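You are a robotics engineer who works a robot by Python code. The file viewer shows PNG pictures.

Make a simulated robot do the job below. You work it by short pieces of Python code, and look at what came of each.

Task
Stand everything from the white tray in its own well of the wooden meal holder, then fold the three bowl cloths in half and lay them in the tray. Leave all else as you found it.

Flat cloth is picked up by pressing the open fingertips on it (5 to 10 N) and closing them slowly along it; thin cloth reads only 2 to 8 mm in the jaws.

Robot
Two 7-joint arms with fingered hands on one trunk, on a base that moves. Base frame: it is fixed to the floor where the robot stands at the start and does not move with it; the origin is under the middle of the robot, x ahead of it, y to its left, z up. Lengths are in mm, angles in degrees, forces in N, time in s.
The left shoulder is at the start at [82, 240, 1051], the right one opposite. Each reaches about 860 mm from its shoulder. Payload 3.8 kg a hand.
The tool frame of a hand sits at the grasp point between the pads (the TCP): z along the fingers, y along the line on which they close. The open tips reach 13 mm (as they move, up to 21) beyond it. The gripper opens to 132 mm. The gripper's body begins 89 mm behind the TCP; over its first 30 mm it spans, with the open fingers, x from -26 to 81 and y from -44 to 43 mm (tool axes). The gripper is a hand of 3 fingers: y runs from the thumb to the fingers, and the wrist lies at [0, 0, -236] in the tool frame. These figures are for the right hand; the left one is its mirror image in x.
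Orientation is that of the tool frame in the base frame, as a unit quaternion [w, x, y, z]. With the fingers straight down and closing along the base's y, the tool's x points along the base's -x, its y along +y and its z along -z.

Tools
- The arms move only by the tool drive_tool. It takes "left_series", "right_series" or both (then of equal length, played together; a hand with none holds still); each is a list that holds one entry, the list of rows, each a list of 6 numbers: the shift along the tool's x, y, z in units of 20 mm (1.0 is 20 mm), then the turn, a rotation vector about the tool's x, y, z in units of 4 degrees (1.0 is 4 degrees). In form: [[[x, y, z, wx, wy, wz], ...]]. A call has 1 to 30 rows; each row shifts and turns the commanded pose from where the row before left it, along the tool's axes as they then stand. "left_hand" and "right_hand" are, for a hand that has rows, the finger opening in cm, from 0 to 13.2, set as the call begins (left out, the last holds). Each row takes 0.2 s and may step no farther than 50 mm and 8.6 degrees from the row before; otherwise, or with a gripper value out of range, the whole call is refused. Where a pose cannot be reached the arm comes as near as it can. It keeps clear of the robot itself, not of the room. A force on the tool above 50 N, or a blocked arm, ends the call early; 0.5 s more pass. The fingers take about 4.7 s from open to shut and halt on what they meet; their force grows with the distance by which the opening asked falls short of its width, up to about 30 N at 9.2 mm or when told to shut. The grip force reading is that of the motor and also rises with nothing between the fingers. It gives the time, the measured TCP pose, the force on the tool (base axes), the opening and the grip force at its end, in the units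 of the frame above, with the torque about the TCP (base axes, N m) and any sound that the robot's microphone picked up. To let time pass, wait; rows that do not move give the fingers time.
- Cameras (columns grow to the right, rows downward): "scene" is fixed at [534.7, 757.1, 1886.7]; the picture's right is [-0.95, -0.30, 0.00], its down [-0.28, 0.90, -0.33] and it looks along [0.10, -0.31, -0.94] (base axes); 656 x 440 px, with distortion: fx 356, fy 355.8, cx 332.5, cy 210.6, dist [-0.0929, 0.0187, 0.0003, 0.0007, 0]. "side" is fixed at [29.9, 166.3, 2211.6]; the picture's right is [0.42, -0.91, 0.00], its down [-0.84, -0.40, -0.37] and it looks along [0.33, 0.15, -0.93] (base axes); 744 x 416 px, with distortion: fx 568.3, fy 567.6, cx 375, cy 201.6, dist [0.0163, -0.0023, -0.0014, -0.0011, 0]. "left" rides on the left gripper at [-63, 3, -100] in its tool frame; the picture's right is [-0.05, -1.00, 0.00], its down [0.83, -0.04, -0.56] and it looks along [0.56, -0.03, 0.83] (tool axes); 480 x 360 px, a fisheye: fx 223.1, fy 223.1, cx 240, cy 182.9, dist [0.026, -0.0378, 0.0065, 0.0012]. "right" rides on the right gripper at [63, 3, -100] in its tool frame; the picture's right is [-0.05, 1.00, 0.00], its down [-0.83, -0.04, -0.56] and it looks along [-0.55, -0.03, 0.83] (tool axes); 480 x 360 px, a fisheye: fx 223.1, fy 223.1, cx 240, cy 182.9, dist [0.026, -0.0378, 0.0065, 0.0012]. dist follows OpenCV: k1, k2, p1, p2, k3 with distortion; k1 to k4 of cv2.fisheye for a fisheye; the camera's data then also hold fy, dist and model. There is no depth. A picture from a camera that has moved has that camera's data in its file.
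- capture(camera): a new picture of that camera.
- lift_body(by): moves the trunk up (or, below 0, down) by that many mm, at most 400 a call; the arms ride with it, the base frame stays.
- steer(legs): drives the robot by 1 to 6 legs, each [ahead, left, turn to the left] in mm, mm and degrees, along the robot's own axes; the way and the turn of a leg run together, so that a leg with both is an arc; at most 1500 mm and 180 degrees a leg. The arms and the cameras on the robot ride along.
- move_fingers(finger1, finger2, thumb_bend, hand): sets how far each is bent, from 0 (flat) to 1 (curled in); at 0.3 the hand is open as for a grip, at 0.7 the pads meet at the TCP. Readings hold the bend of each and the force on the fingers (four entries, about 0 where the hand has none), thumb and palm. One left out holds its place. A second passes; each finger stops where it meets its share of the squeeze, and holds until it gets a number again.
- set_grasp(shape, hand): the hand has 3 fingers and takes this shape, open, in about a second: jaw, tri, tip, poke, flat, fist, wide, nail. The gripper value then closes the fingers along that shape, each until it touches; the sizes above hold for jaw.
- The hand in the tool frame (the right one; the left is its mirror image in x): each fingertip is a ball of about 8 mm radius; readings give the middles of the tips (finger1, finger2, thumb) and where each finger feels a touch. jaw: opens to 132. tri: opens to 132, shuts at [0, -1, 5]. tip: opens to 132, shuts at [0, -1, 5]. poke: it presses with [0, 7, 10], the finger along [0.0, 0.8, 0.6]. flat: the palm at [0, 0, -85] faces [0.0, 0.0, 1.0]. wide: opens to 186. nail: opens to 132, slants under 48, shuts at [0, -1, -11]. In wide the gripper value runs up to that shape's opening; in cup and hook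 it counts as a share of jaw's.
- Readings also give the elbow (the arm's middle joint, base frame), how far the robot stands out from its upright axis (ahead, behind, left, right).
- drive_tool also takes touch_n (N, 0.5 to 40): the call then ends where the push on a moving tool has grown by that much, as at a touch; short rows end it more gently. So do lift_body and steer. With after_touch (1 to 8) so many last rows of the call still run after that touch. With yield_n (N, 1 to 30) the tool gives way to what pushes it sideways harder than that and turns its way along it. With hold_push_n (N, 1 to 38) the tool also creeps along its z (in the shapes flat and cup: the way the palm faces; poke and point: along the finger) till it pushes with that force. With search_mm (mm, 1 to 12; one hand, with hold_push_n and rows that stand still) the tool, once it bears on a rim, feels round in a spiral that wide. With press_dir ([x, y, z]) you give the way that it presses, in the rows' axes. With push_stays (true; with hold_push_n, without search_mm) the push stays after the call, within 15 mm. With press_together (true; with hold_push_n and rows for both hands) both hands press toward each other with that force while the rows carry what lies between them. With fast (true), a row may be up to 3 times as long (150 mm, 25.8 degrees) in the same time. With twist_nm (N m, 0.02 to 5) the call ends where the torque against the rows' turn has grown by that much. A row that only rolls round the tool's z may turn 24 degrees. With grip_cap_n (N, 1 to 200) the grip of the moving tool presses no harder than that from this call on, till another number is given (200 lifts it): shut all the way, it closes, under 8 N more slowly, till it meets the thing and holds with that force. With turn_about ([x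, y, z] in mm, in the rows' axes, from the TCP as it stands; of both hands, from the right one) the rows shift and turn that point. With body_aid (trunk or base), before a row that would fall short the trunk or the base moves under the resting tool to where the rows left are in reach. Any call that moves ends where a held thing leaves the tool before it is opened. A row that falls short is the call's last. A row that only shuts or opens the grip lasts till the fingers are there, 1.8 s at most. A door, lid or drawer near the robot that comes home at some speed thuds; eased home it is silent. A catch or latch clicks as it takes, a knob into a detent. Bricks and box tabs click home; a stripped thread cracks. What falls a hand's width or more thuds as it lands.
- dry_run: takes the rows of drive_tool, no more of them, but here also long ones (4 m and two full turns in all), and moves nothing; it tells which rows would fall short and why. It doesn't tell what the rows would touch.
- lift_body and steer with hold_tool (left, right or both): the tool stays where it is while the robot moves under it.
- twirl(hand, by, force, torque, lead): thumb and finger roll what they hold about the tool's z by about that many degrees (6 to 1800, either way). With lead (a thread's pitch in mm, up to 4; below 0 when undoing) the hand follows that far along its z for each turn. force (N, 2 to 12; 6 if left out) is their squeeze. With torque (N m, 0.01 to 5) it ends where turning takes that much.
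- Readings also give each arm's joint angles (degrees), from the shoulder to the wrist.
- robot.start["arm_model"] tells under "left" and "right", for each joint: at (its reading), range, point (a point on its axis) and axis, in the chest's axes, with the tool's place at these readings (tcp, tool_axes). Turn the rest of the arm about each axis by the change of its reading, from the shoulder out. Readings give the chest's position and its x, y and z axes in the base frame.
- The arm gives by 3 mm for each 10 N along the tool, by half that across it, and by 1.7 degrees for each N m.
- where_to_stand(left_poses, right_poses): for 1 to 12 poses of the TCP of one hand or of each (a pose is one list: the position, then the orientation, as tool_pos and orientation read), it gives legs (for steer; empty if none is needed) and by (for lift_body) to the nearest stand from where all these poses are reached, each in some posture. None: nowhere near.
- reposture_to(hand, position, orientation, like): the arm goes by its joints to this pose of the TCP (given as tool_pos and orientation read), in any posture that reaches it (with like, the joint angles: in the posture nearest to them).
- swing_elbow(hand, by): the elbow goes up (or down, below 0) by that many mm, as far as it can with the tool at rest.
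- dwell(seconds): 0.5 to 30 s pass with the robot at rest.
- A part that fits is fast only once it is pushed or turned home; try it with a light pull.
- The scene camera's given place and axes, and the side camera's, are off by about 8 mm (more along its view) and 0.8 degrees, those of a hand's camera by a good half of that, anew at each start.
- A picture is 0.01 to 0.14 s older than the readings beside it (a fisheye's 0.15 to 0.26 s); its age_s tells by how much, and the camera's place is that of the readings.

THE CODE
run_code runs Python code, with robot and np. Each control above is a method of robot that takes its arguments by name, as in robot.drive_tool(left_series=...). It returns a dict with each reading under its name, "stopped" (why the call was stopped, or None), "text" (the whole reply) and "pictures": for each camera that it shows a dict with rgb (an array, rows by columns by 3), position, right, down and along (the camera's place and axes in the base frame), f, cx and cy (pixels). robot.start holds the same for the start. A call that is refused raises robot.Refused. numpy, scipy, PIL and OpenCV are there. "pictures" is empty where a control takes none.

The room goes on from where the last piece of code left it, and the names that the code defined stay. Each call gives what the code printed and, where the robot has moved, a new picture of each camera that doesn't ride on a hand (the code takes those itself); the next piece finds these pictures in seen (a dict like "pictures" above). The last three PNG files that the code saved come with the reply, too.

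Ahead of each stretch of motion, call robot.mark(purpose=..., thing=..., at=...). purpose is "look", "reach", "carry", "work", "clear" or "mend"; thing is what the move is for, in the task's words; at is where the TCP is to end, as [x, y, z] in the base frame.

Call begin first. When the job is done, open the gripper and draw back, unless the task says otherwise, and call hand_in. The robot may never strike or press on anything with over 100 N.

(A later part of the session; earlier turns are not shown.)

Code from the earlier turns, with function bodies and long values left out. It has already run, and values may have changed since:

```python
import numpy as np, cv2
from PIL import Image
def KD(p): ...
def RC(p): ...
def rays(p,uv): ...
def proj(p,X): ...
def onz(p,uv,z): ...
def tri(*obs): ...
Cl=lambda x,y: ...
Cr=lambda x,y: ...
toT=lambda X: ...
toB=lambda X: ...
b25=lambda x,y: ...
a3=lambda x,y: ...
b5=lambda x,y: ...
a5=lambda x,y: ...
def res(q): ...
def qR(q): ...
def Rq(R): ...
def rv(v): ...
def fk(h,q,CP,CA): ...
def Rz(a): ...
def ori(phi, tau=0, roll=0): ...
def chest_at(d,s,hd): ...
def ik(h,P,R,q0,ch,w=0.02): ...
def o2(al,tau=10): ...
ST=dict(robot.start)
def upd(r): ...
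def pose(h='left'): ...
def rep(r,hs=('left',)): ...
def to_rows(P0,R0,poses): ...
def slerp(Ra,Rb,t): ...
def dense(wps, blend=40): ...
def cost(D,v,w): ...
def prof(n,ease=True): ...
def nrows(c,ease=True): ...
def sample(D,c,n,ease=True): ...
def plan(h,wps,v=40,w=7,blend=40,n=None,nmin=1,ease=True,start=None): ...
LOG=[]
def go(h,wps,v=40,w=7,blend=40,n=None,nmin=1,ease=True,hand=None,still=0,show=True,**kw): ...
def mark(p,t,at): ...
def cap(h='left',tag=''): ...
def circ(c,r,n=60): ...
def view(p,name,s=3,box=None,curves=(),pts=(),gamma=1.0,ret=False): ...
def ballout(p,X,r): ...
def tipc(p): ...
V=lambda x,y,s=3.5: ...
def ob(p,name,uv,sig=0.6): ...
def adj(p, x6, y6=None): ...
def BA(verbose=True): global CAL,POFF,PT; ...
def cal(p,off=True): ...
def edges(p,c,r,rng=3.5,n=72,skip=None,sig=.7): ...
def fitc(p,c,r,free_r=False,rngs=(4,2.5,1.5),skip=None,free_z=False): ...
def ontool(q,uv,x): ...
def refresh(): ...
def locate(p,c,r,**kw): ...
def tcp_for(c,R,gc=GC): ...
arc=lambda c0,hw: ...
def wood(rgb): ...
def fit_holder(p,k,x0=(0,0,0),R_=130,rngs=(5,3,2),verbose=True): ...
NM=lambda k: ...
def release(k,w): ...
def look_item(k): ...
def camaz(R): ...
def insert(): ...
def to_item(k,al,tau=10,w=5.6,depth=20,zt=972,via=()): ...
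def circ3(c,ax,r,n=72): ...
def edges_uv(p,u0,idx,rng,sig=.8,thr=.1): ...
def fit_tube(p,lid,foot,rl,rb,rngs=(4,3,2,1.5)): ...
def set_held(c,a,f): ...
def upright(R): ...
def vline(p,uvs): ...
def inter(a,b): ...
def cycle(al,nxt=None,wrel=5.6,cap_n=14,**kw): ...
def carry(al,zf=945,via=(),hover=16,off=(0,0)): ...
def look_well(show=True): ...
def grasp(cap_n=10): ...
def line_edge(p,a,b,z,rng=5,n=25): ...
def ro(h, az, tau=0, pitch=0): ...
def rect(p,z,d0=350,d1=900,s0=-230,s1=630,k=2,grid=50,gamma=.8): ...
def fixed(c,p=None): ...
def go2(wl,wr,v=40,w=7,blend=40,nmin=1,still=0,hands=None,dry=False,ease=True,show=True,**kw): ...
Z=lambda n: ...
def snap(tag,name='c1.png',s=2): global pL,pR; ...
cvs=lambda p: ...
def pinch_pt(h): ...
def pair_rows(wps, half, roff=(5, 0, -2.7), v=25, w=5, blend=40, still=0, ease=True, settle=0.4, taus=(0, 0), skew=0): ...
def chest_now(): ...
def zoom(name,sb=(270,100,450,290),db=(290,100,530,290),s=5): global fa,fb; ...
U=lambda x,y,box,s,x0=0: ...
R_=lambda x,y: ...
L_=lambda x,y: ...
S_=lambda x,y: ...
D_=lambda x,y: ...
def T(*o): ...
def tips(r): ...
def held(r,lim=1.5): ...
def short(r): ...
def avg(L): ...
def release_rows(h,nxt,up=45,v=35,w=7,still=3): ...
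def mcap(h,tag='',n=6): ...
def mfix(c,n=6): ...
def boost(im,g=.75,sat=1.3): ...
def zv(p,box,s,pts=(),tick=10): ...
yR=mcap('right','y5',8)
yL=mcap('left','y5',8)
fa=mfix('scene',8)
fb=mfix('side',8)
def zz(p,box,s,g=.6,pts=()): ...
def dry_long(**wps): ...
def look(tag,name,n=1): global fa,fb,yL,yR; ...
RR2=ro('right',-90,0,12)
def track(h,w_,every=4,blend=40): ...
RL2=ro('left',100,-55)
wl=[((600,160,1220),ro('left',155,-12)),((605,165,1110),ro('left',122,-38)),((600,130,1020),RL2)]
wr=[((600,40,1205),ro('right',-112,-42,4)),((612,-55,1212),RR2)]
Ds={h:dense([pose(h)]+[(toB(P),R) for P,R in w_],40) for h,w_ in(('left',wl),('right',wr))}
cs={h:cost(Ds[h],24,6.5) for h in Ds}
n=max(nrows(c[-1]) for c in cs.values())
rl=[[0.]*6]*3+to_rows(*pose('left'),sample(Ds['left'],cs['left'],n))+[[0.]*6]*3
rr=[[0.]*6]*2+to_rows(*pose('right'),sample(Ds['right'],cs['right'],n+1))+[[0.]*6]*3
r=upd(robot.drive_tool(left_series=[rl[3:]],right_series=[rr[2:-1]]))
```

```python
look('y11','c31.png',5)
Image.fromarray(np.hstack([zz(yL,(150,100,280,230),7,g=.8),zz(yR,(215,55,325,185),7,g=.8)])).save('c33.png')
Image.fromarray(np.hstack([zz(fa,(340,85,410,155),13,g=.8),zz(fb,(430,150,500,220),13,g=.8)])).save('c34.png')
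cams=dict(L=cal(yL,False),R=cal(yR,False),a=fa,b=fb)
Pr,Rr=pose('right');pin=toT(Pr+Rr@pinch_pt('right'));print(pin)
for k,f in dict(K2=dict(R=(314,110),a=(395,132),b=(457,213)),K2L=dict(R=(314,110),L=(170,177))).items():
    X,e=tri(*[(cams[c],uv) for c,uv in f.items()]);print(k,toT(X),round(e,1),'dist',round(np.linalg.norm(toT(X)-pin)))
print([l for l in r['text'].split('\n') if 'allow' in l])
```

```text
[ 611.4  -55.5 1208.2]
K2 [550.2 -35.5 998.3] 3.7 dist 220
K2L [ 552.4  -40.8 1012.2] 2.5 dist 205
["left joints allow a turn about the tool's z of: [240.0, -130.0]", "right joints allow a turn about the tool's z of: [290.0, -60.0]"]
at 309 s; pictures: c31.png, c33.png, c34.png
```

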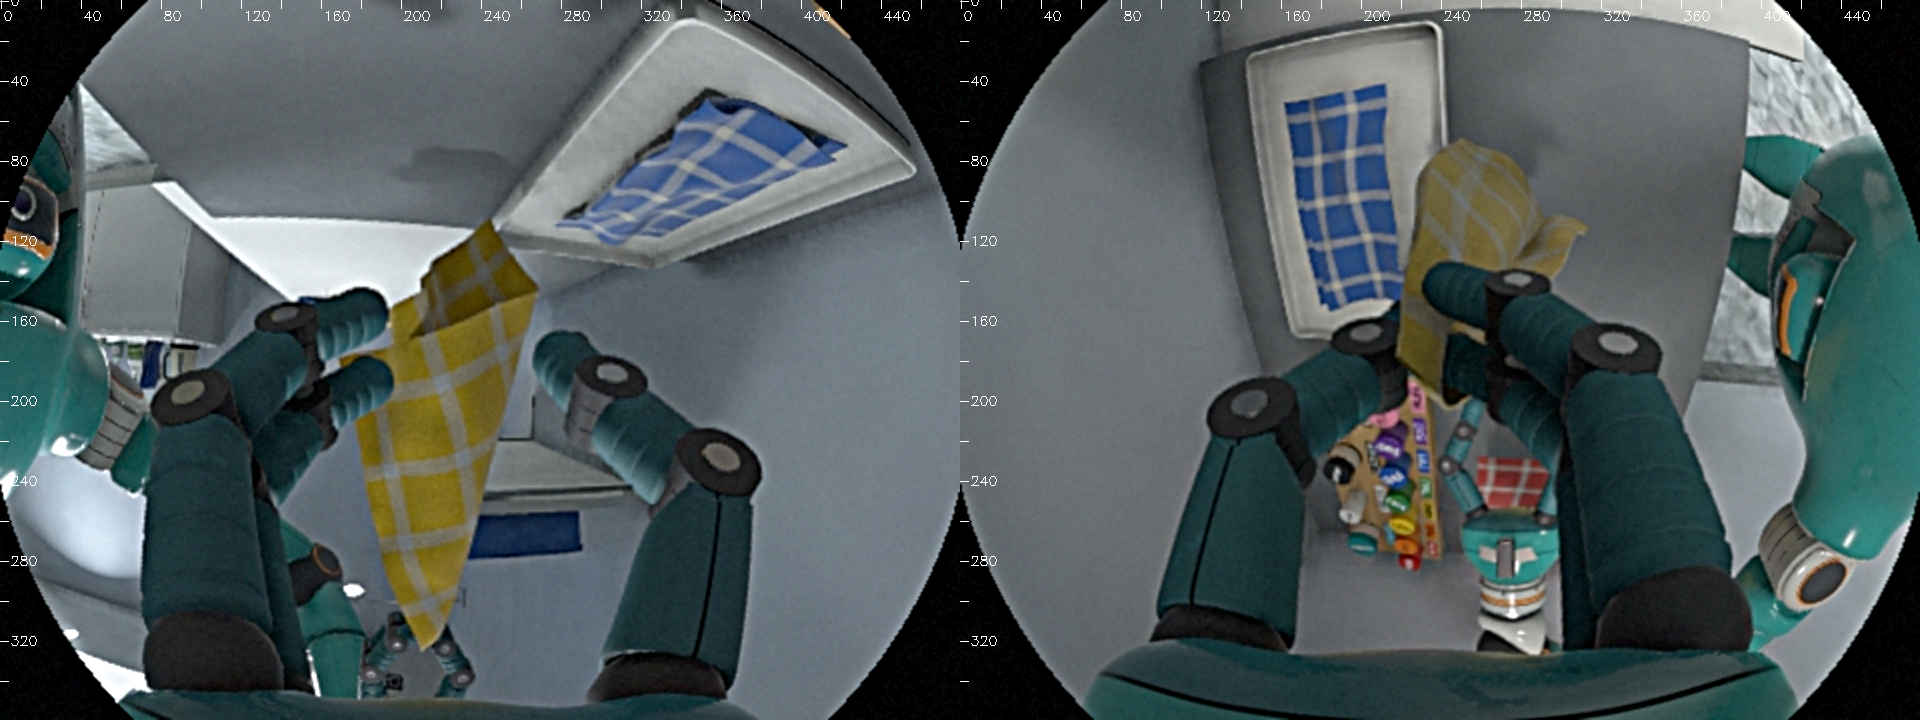

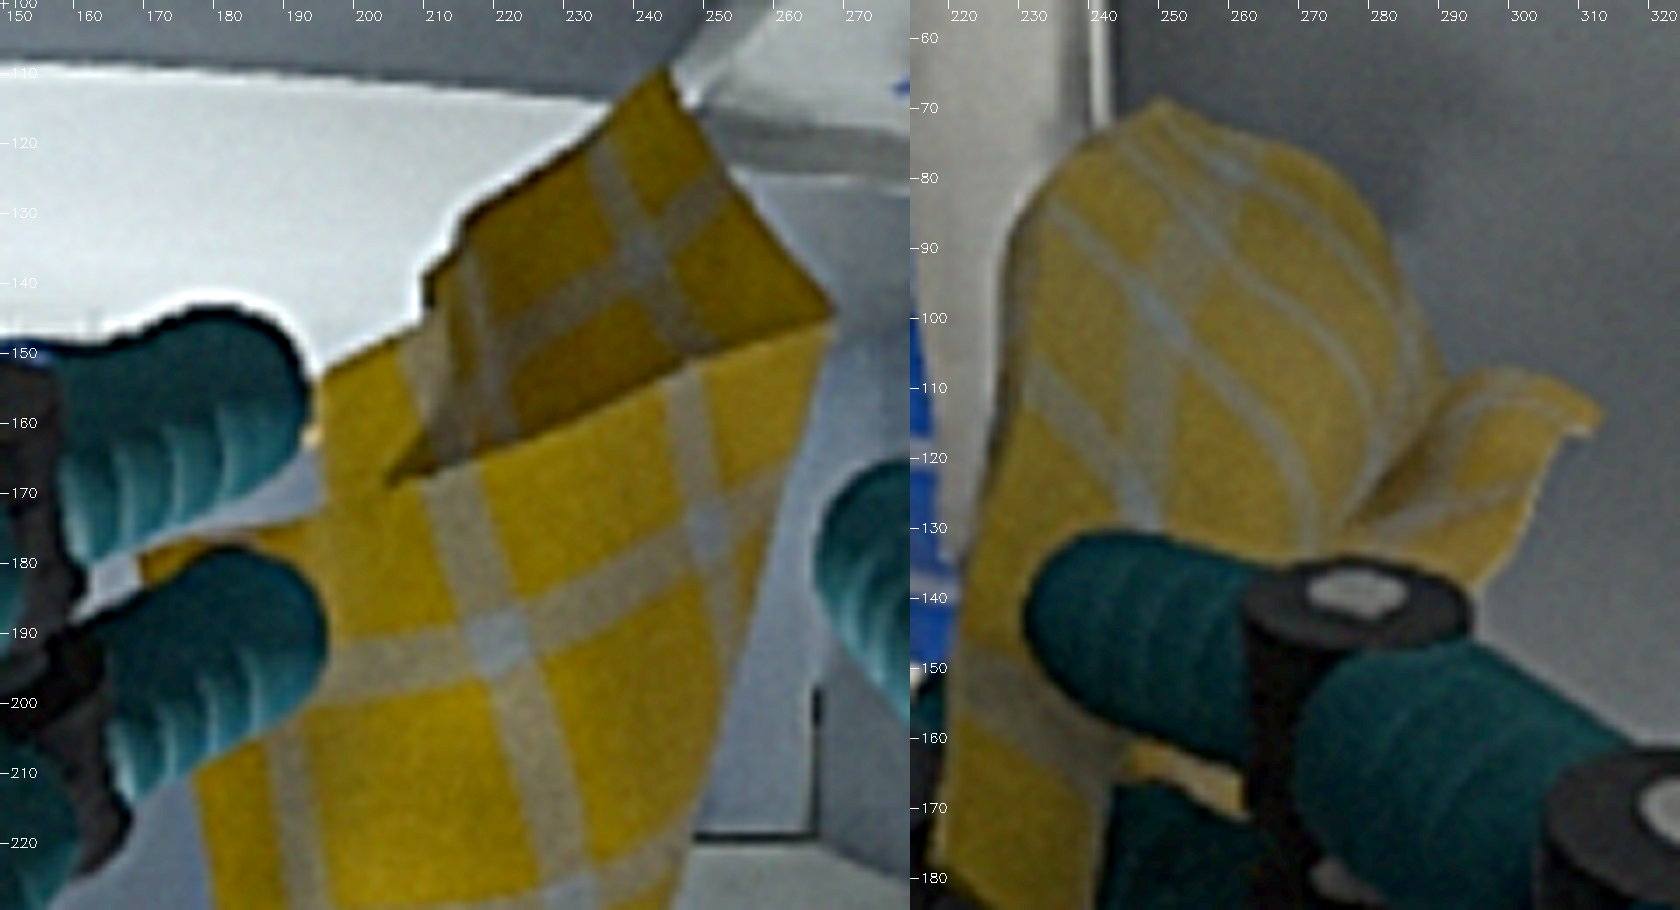

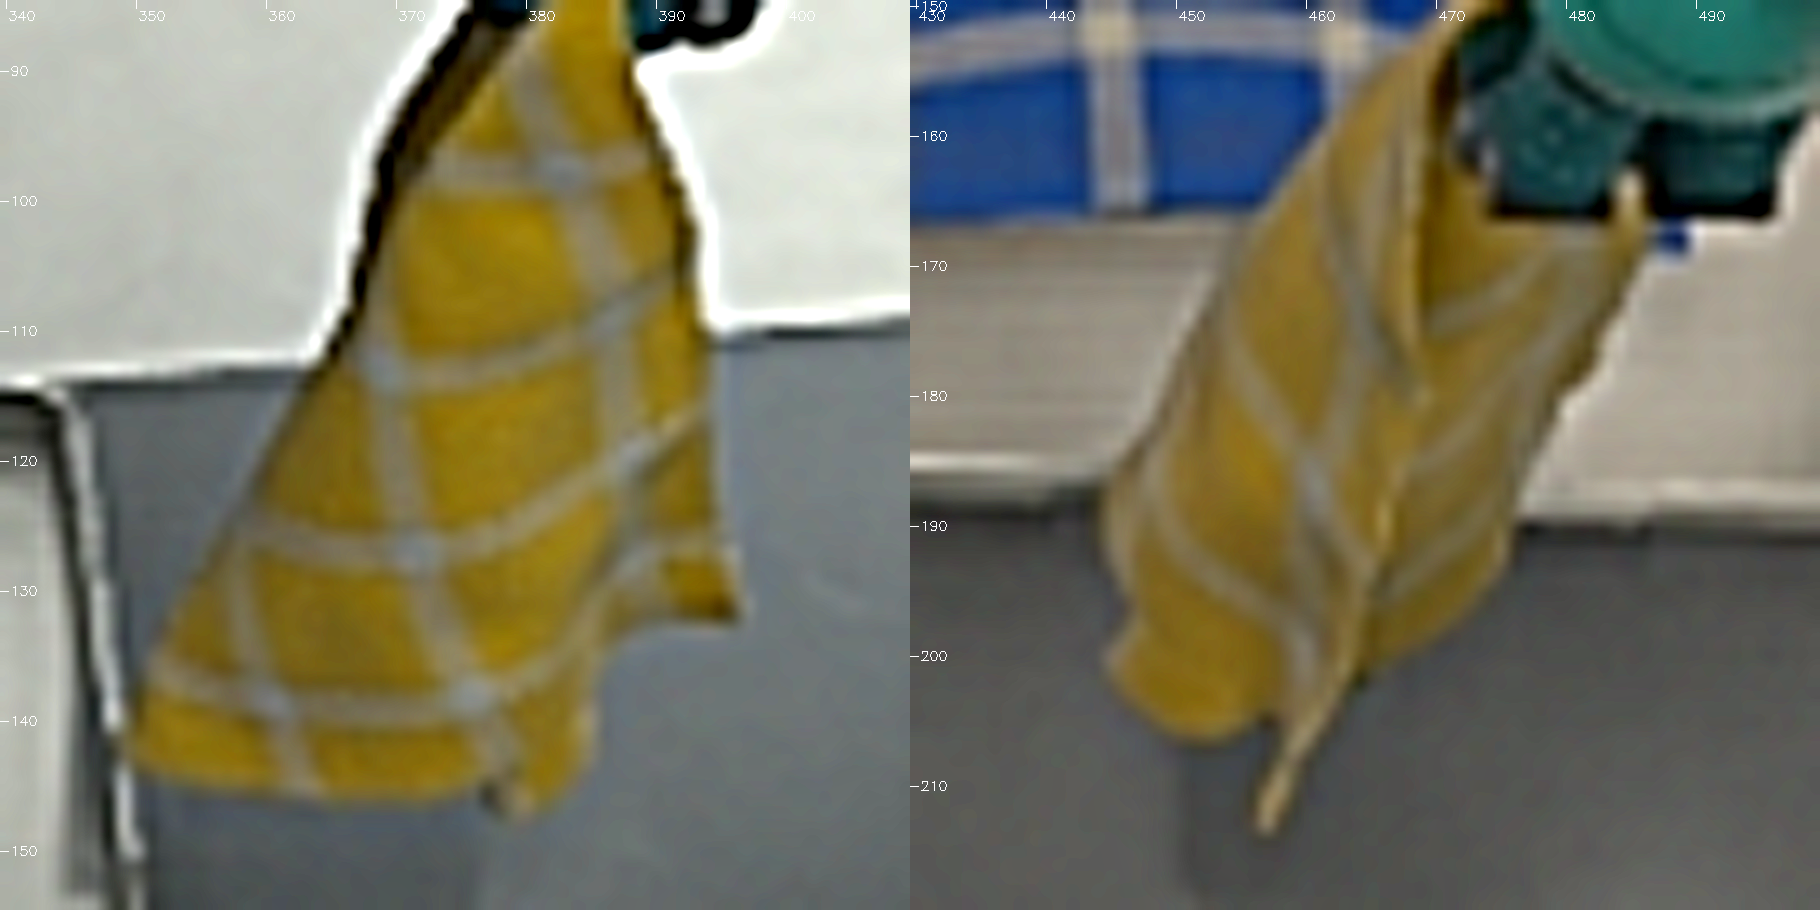

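```python
RR3=ro('right',-168,0,12);RL3=ro('left',102,-62);zL=toT(RL3[:,2])
tg=np.array((619,12,1027.));pre=tg-55*zL
wr=[((611,-30,1213),RR3)];wl=[(pre,RL3)]
go2(wl,wr,v=20,w=6,dry=True);print(pre)
```

```text
15 every row is in reach
left fingertips at the last pose, as now bent (base frame): [[513.0, 278.0, 1040.0], [519.0, 268.0, 1061.0], [562.0, 307.0, 1051.0]]
right fingertips at the last pose, as now bent (base frame): [[562.0, 211.0, 1204.0], [581.0, 225.0, 1210.0], [578.0, 209.0, 1208.0]]
[ 608.9   59.5 1052.8]
at 309 s; pictures: scene, side
```

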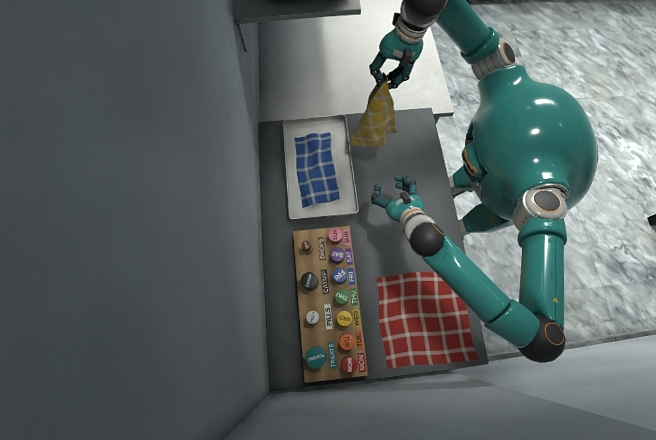

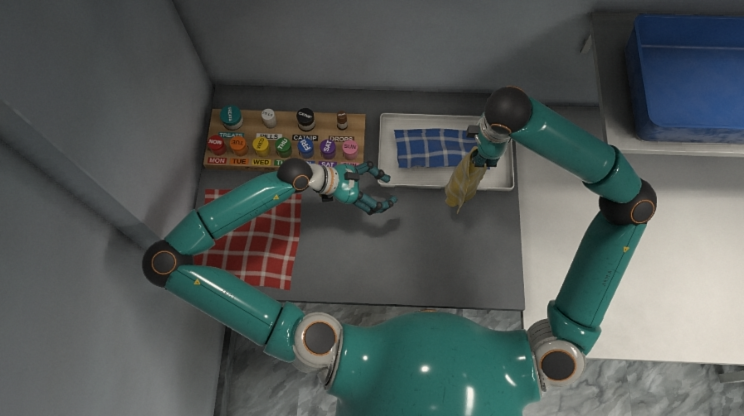

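```python
pre=tg-65*zL;wl=[(pre,RL3)]
mark('reach','yellow bowl cloth',tuple(pre))
r=go2(wl,wr,v=20,w=6,still=4);tips(r)
look('y12','c35.png',1)
look('y12','c35.png',4)
Image.fromarray(np.hstack([zv(fa,(330,70,480,220),6),zv(fb,(370,100,520,250),6)])).save('c36.png')
```

```text
t 312.8 stopped: None chest [170.3, 103.2, 1063.2] {}
  left T [ 606.2   68.3 1057.8] z-axis [ 18.  -86.6 -46.7] camaz 101.2 F [-0.3  0.9  0. ] w 39.0 gf 0.0 [0.0, 0.1, 0.0, 0.1, 0.0, 0.0] 
    elbow [ 406.6  527.8 1159. ] q [120.0, 89.6, -75.3, 126.1, -46.6, 31.0, 61.1]
  right T [ 610.9  -29.2 1212.9] z-axis [ 21.2   0.2 -97.7] camaz -167.6 F [ 0.3 -0.  -0.5] w 0.0 gf 10.8 [0.0, 0.0, 0.1, 0.1, 0.0, 0.1] 
    elbow [ 461.3 -277.1 1308. ] q [159.7, 52.1, -78.5, 80.3, 119.2, -109.2, -33.7]
   left 39.0 0.0 [[-12.2, 28.3, 4.6], [11.6, 27.8, 5.9], [0.0, -29.2, 4.4]] [0.58, 0.58, 0.58]
   right 0.0 10.8 [[12.2, 6.0, 6.7], [-11.8, 5.8, 5.9], [-0.4, -5.2, 4.5]] [0.7, 0.7, 0.7]
at 313 s; pictures: scene, side, c35.png, c36.png
```

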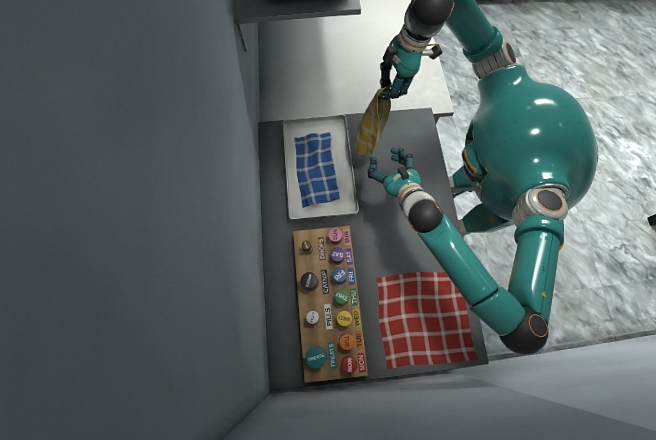

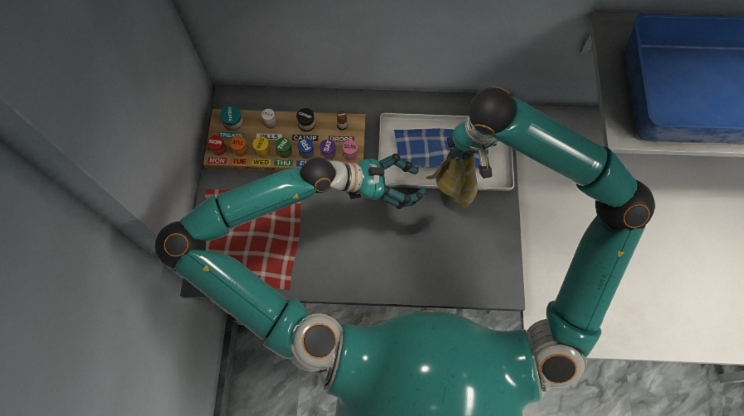

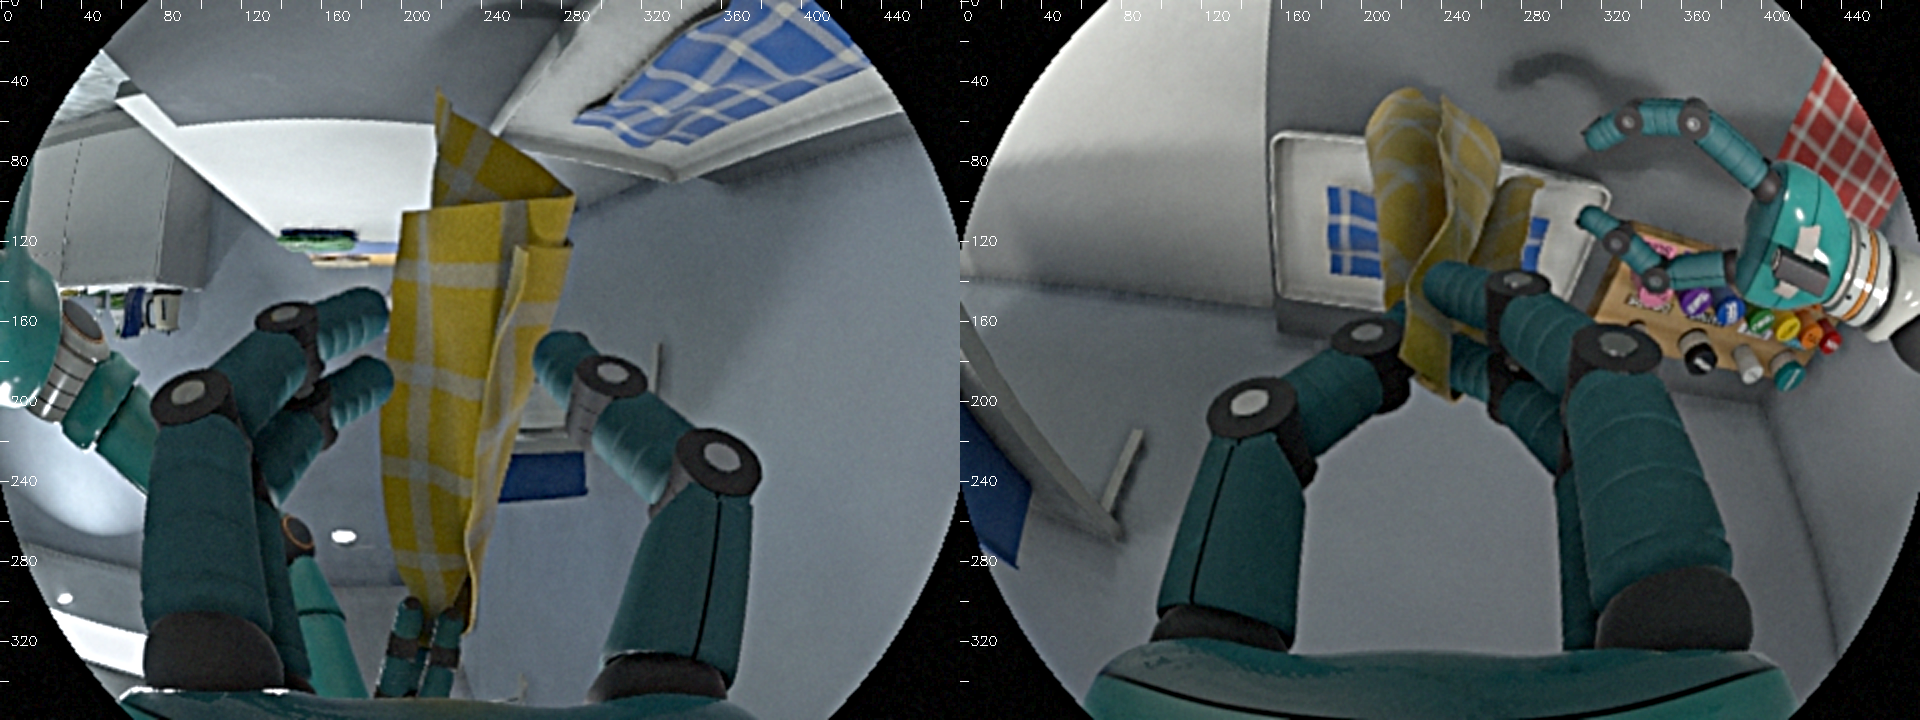

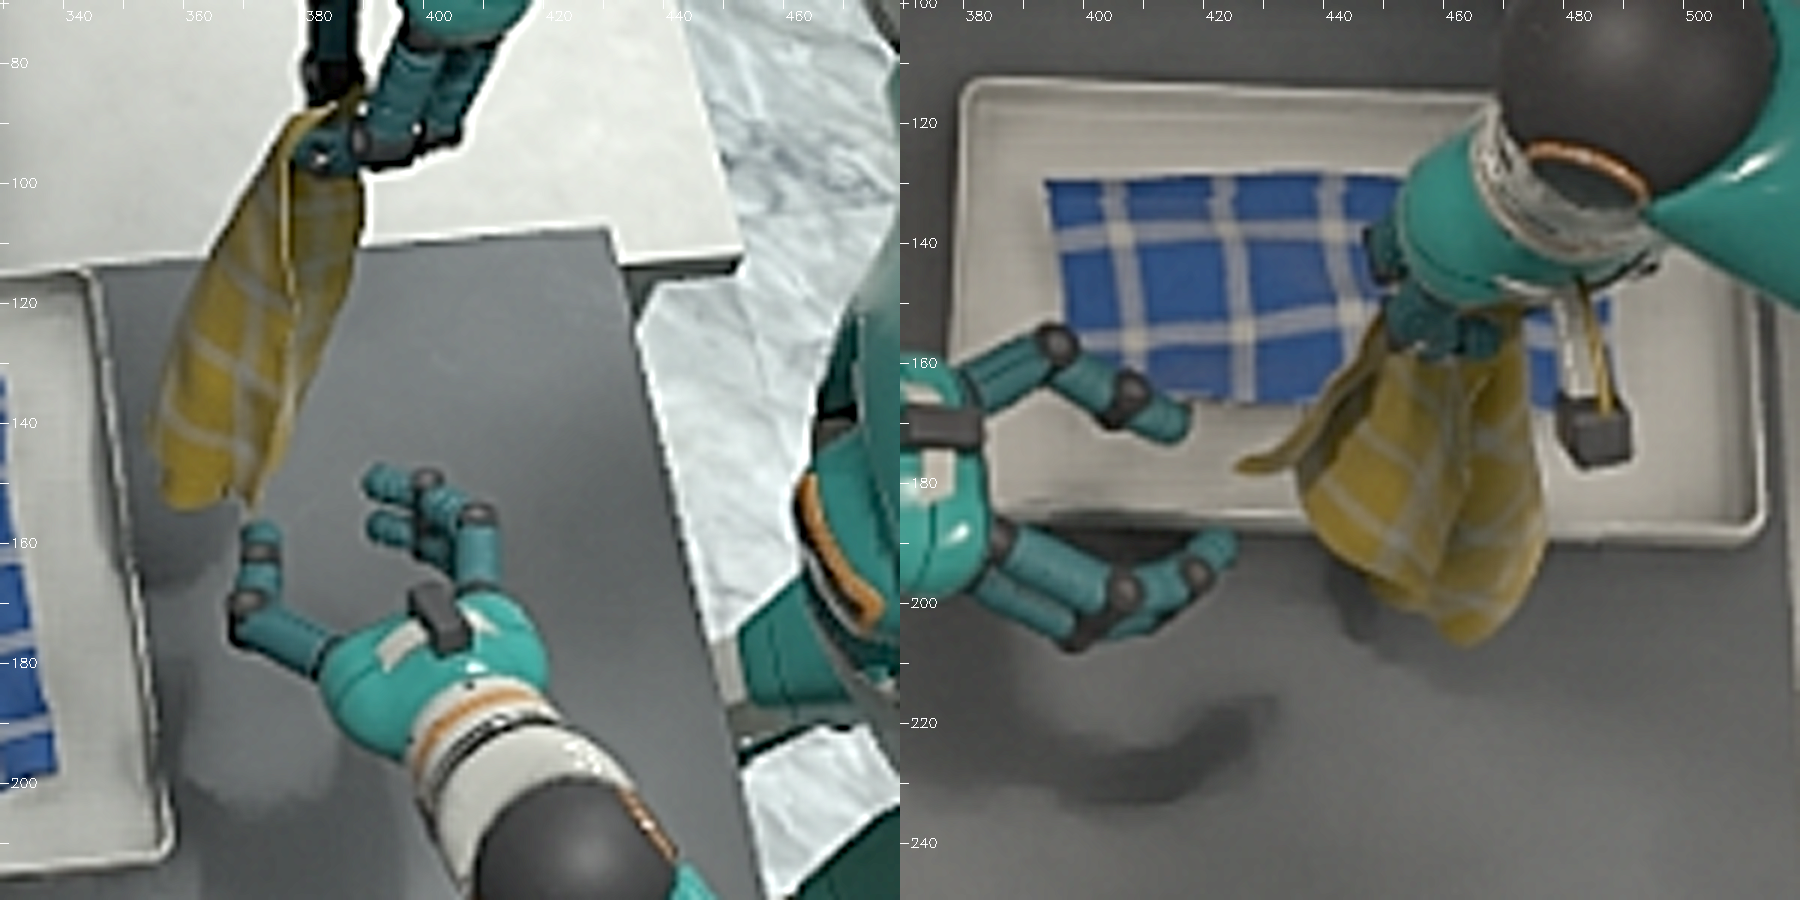

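```python
cams=dict(L=cal(yL,False),R=cal(yR,False),a=fa,b=fb)
Pl,Rl=pose('left');lt=np.array([Pl+Rl@np.array(t) for t in ST['left_fingertips']])
Image.fromarray(np.hstack([zz(yL,(190,85,300,225),7,g=.8),zz(yR,(215,30,345,170),7,g=.8,pts=[proj(cams['R'],lt)])])).save('c37.png')
print(proj(cams['R'],lt))
for k,f in dict(K2=dict(L=(259,122),R=(291,88)),K2b=dict(L=(259,122),b=(425,177)),K2a=dict(L=(259,122),a=(372,155)),K2R=dict(R=(291,88),b=(425,177),a=(372,155))).items():
    X,e=tri(*[(cams[c],uv) for c,uv in f.items()]);print(k,toT(X),round(e,1),'tool',Rl.T@(X-Pl))
```

```text
[[330.2  68.2]
 [325.3  73. ]
 [321.5 114.2]]
K2 [ 627.5   33.5 1019.2] 2.8 tool [-16.3 -13.7  52.1]
K2b [ 627.1   43.4 1022. ] 0.1 tool [-18.4 -15.3  42.1]
K2a [ 628.3   41.9 1021.4] 0.7 tool [-18.1 -16.1  43.9]
K2R [ 628.8   38.4 1012.1] 5.0 tool [-24.6 -15.9  51.3]
at 313 s; pictures: c37.png
```

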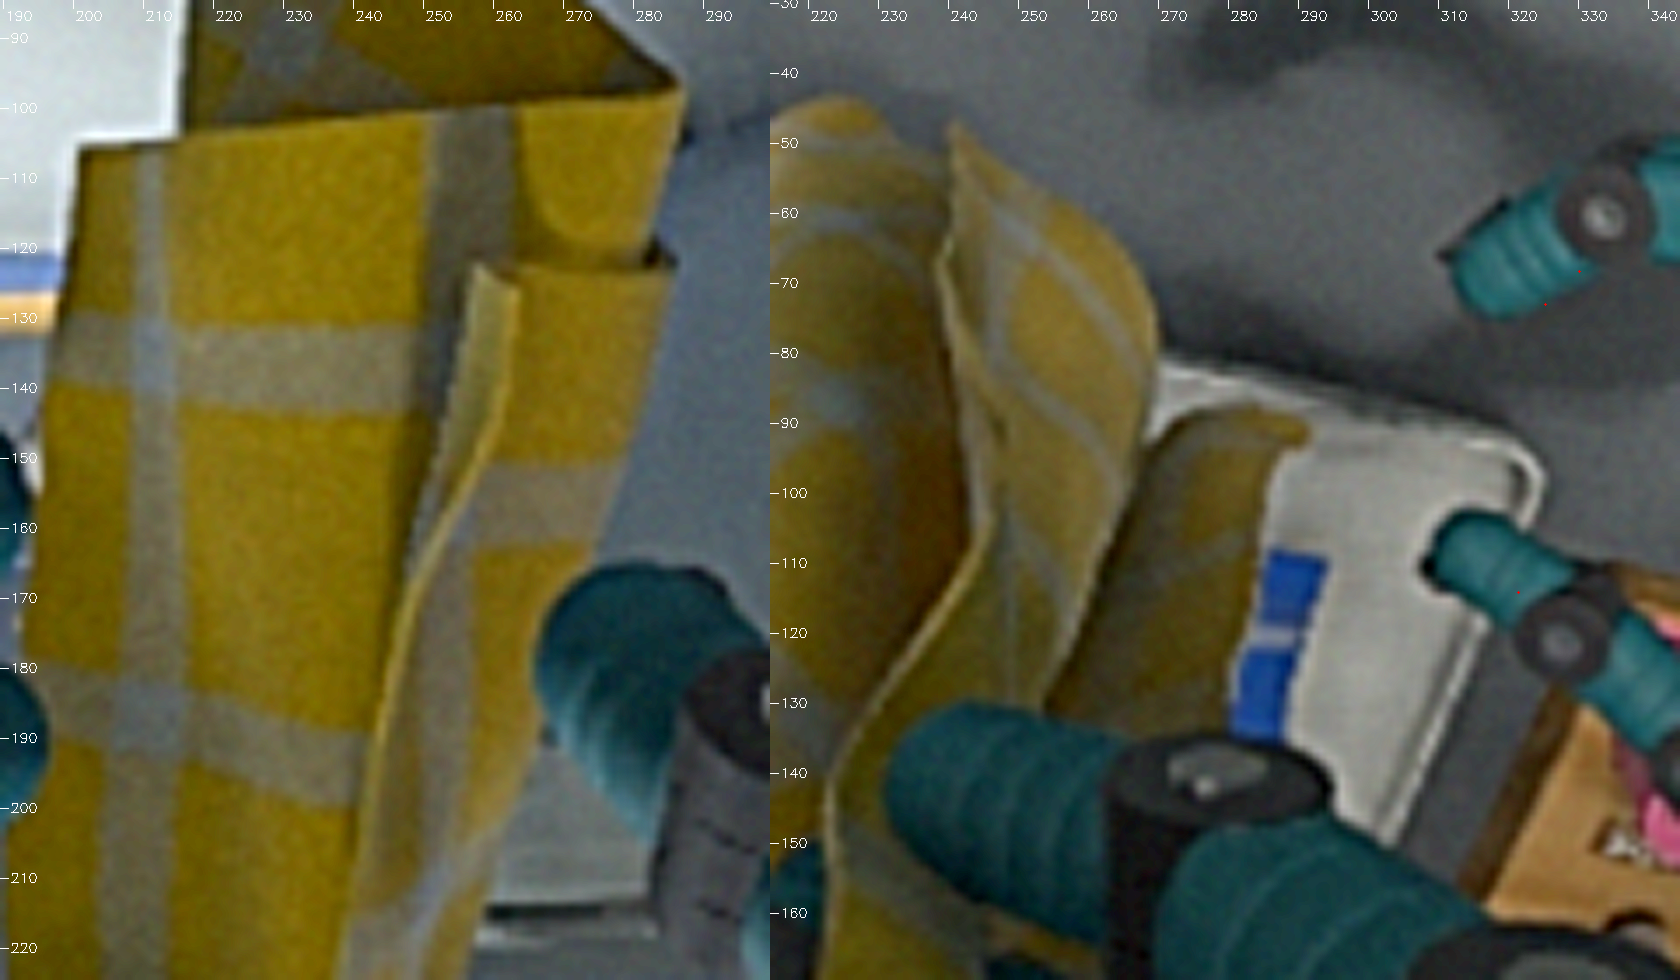

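```python
X,e=tri((cams['L'],(263,126)),(cams['R'],(298,97.5)),(fb,(425,177)),(fa,(372,155)));k2=Rl.T@(X-Pl);print(k2,e)
X2,e2=tri((cams['L'],(263,126)),(cams['R'],(298,97.5)));print(Rl.T@(X2-Pl),e2)
sh=k2+19*np.array([.95,.15,-.27])+18*np.array([.28,.12,.96])-np.array([0,0,5.5]);print(sh)
assert np.linalg.norm(sh-np.array([6,-12,49]))<9
g1=toT(Pl+Rl@np.array([sh[0]*.7,sh[1],20.]));g2=toT(Pl+Rl@sh)
mark('reach','yellow bowl cloth',tuple(g2))
r=go('left',[(g1,Rl),(g2,Rl)],v=14,blend=10,hand=3.4)
r=upd(robot.drive_tool(left_series=Z(7),left_hand=0,grip_cap_n=11));rep(r,('left','right'));tips(r)
look('y13','c38.png',2)
Image.fromarray(np.hstack([zz(yL,(180,110,300,240),7,g=.7),zz(yR,(215,30,345,160),7,g=.7)])).save('c39.png')
```

```text
[-16.1 -18.   41.2] 3.6643530670799875
[-15.2 -19.7  41.5] 1.8105622256095253
[  7.  -13.   47.8]
t 314.8 stopped: None chest [170.3, 103.3, 1063.2] {}
  left T [ 629.    26.4 1041.7] z-axis [ 18.1 -86.5 -46.7] camaz 101.5 F [ 0.2  0.4 -0.1] w 33.3 gf 0.1 [0.1, 0.0, 0.0, 0.0, 0.1, 0.0] 
    elbow [ 448.9  496.7 1157.9] q [122.1, 80.4, -79.6, 122.0, -54.4, 26.8, 67.3]
t 317.3 stopped: None chest [170.3, 103.2, 1063.2] {}
  left T [ 628.7   26.2 1041.8] z-axis [ 18.2 -86.6 -46.6] camaz 101.4 F [0.2 0.1 0.6] w 0.0 gf 10.9 [0.0, 0.0, 0.0, 0.0, 0.0, 0.0] 
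    elbow [ 448.9  496.7 1157.9] q [122.2, 80.4, -79.7, 122.0, -54.5, 26.8, 67.4]
  right T [ 611.   -29.3 1212.6] z-axis [ 21.    0.2 -97.8] camaz -167.6 F [ 0.2  0.1 -1.1] w 0.0 gf 10.8 [0.0, 0.0, 0.0, 0.0, 0.0, 0.1] 
    elbow [ 462.1 -277.8 1306.9] q [159.7, 52.1, -78.5, 80.3, 119.2, -109.2, -33.7]
   left 0.0 10.9 [[-11.8, 5.3, 6.1], [12.5, 6.0, 6.3], [-0.3, -9.0, 5.3]] [0.71, 0.71, 0.7]
   right 0.0 10.8 [[12.2, 6.0, 6.7], [-11.8, 5.8, 5.9], [-0.4, -5.2, 4.5]] [0.7, 0.7, 0.7]
at 319 s; pictures: scene, side, c38.png, c39.png
```

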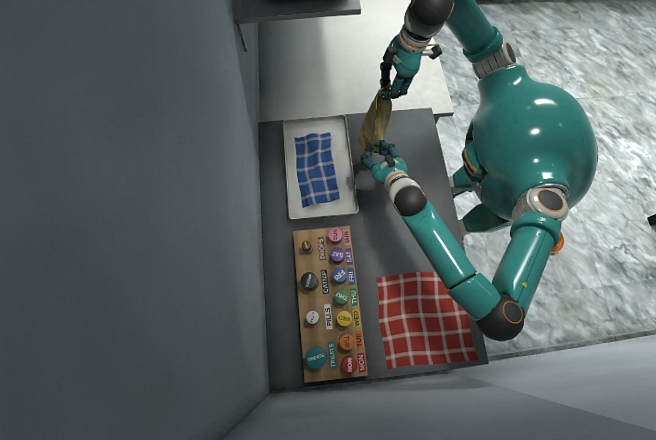

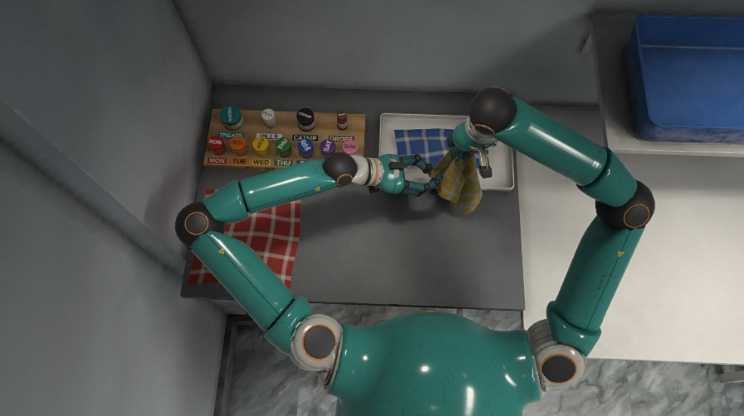

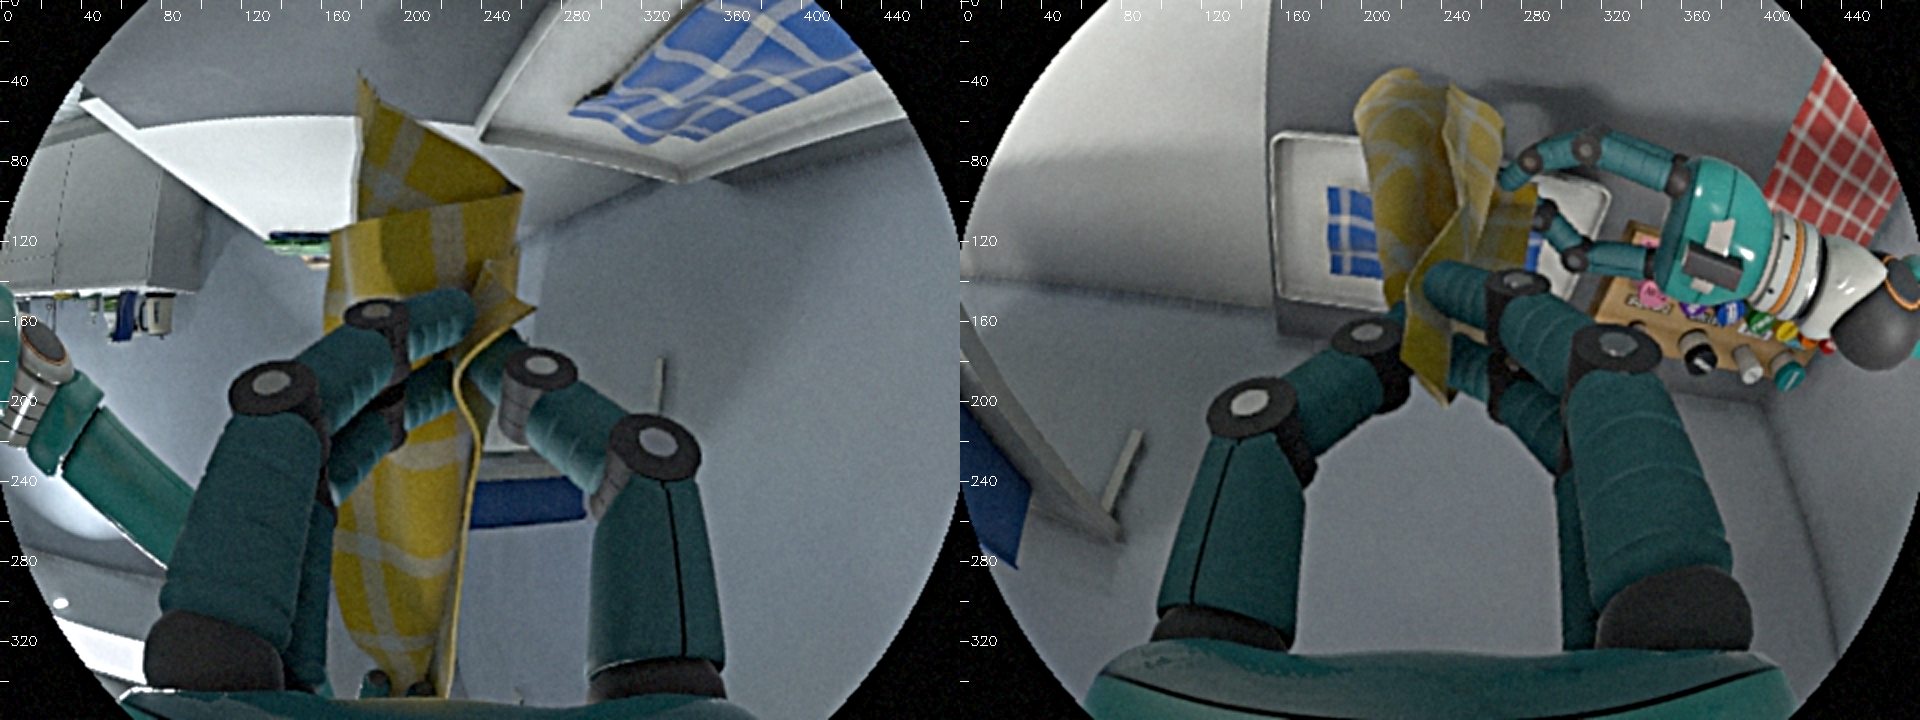

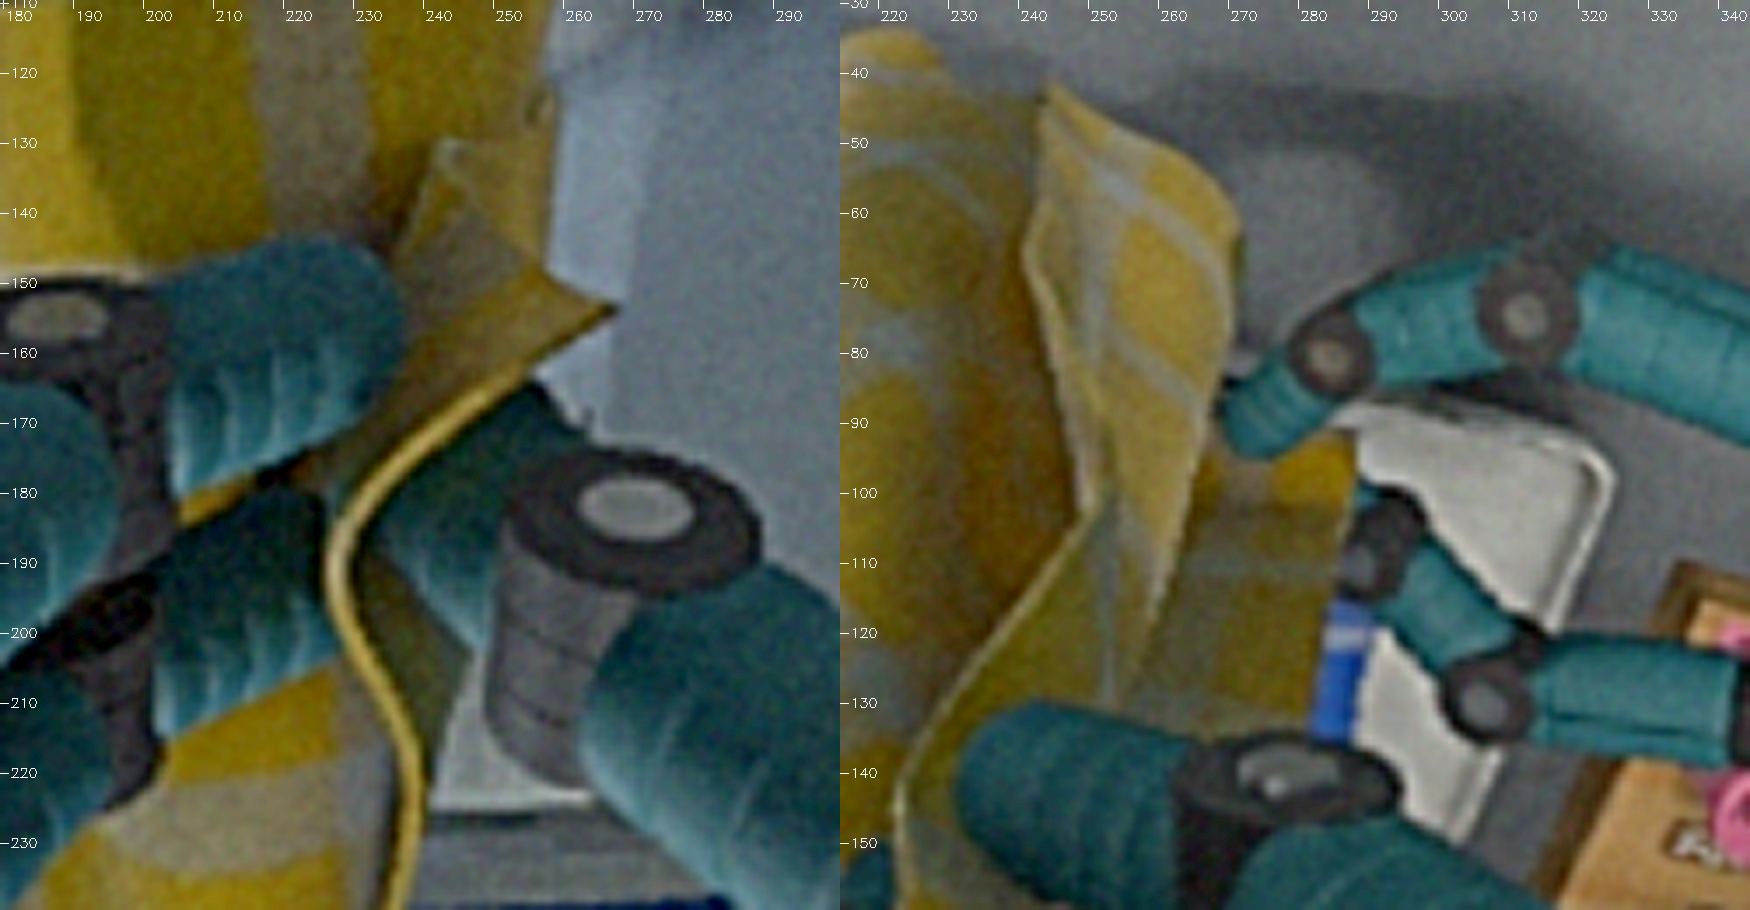

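```python
pp={h:pinch_pt(h) for h in('left','right')};S={h:pose(h) for h in pp}
X={h:toT(S[h][0]+S[h][1]@pp[h]) for h in pp};roff=np.array((5,0,-2.7))
c0=(X['left']+X['right']-roff)/2;u0=X['left']-(X['right']-roff);L0=np.linalg.norm(u0);u0/=L0;print(c0,u0,L0)
c1=np.array((600,-20,1142.));u1=np.array((0,1.,0));R1={'left':ro('left',90,0,12),'right':ro('right',-90,0,12)}
n=18;u=prof(n,True);u=u/u[-1];ps={h:[] for h in pp};om=np.arccos(u0@u1)
for t in u:
    uu=(np.sin((1-t)*om)*u0+np.sin(t*om)*u1)/np.sin(om);L_=np.interp(t,[0,.12,.5,1],[L0,L0-6,L0-2,198]);c=c0+(c1-c0)*min(1,t*1.3)
    for h,sg in(('left',1),('right',-1)):
        R=slerp(S[h][1],R1[h],min(1,t*1.1));ps[h].append((toB(c+sg*uu*L_/2+(roff if h=='right' else 0))-R@pp[h],R))
a={h+'_series':[to_rows(*S[h],ps[h])+[[0.]*6]*3] for h in pp}
print(np.abs(np.array(a['left_series'][0])).max(0),np.abs(np.array(a['right_series'][0])).max(0))
t_=robot.dry_run(**a)['text'];print(t_)
if t_.startswith('every row'):
    mark('mend','yellow bowl cloth',tuple(c1))
    r=upd(robot.drive_tool(**a));LOG.append(r['text']);rep(r,('left','right'));tips(r)
    look('y14','c40.png',1)
    Image.fromarray(np.hstack([zv(fa,(310,50,480,220),5),zv(fb,(360,100,530,270),5)])).save('c41.png')
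```

```text
[ 618.7   -2.5 1126.4] [ 0.1  0.3 -0.9] 181.5363534016353
[0.1 0.  0.4 0.1 1.  0.3] [0.3 0.3 0.4 0.  0.  1.3]
every row is in reach
left fingertips at the last pose, as now bent (base frame): [[511.0, 317.0, 1138.0], [520.0, 294.0, 1137.0], [528.0, 311.0, 1142.0]]
right fingertips at the last pose, as now bent (base frame): [[604.0, 115.0, 1135.0], [594.0, 137.0, 1136.0], [609.0, 130.0, 1139.0]]
t 323.2 stopped: None chest [170.5, 103.5, 1062.3] {}
  left T [ 597.6   78.7 1144.7] z-axis [ 20.2  -0.2 -97.9] camaz 90.5 F [ 0.  -0.7 -0.4] w 0.0 gf 11.0 [0.0, 0.0, 0.1, 0.1, 0.1, 0.0] 
    elbow [ 461.9  354.2 1296.9] q [158.3, 55.4, -83.9, 94.7, -59.1, 98.5, 75.2]
  right T [ 605.  -119.2 1143. ] z-axis [ 20.8  -0.1 -97.8] camaz -89.9 F [ 0.1  0.2 -0.1] w 0.0 gf 11.1 [0.0, 0.1, 0.0, 0.0, 0.0, 0.0] 
    elbow [ 464.5 -371.9 1244.2] q [145.0, 68.7, -67.8, 101.4, 114.6, -109.0, -109.3]
   left 0.0 11.0 [[-11.8, 3.5, 5.2], [11.6, 5.0, 5.4], [-0.5, -8.2, 5.3]] [0.71, 0.71, 0.7]
   right 0.0 11.1 [[11.9, 4.8, 7.3], [-11.9, 7.3, 5.5], [-0.1, -3.6, 5.4]] [0.71, 0.7, 0.7]
at 326 s; pictures: scene, side, c40.png, c41.png
```

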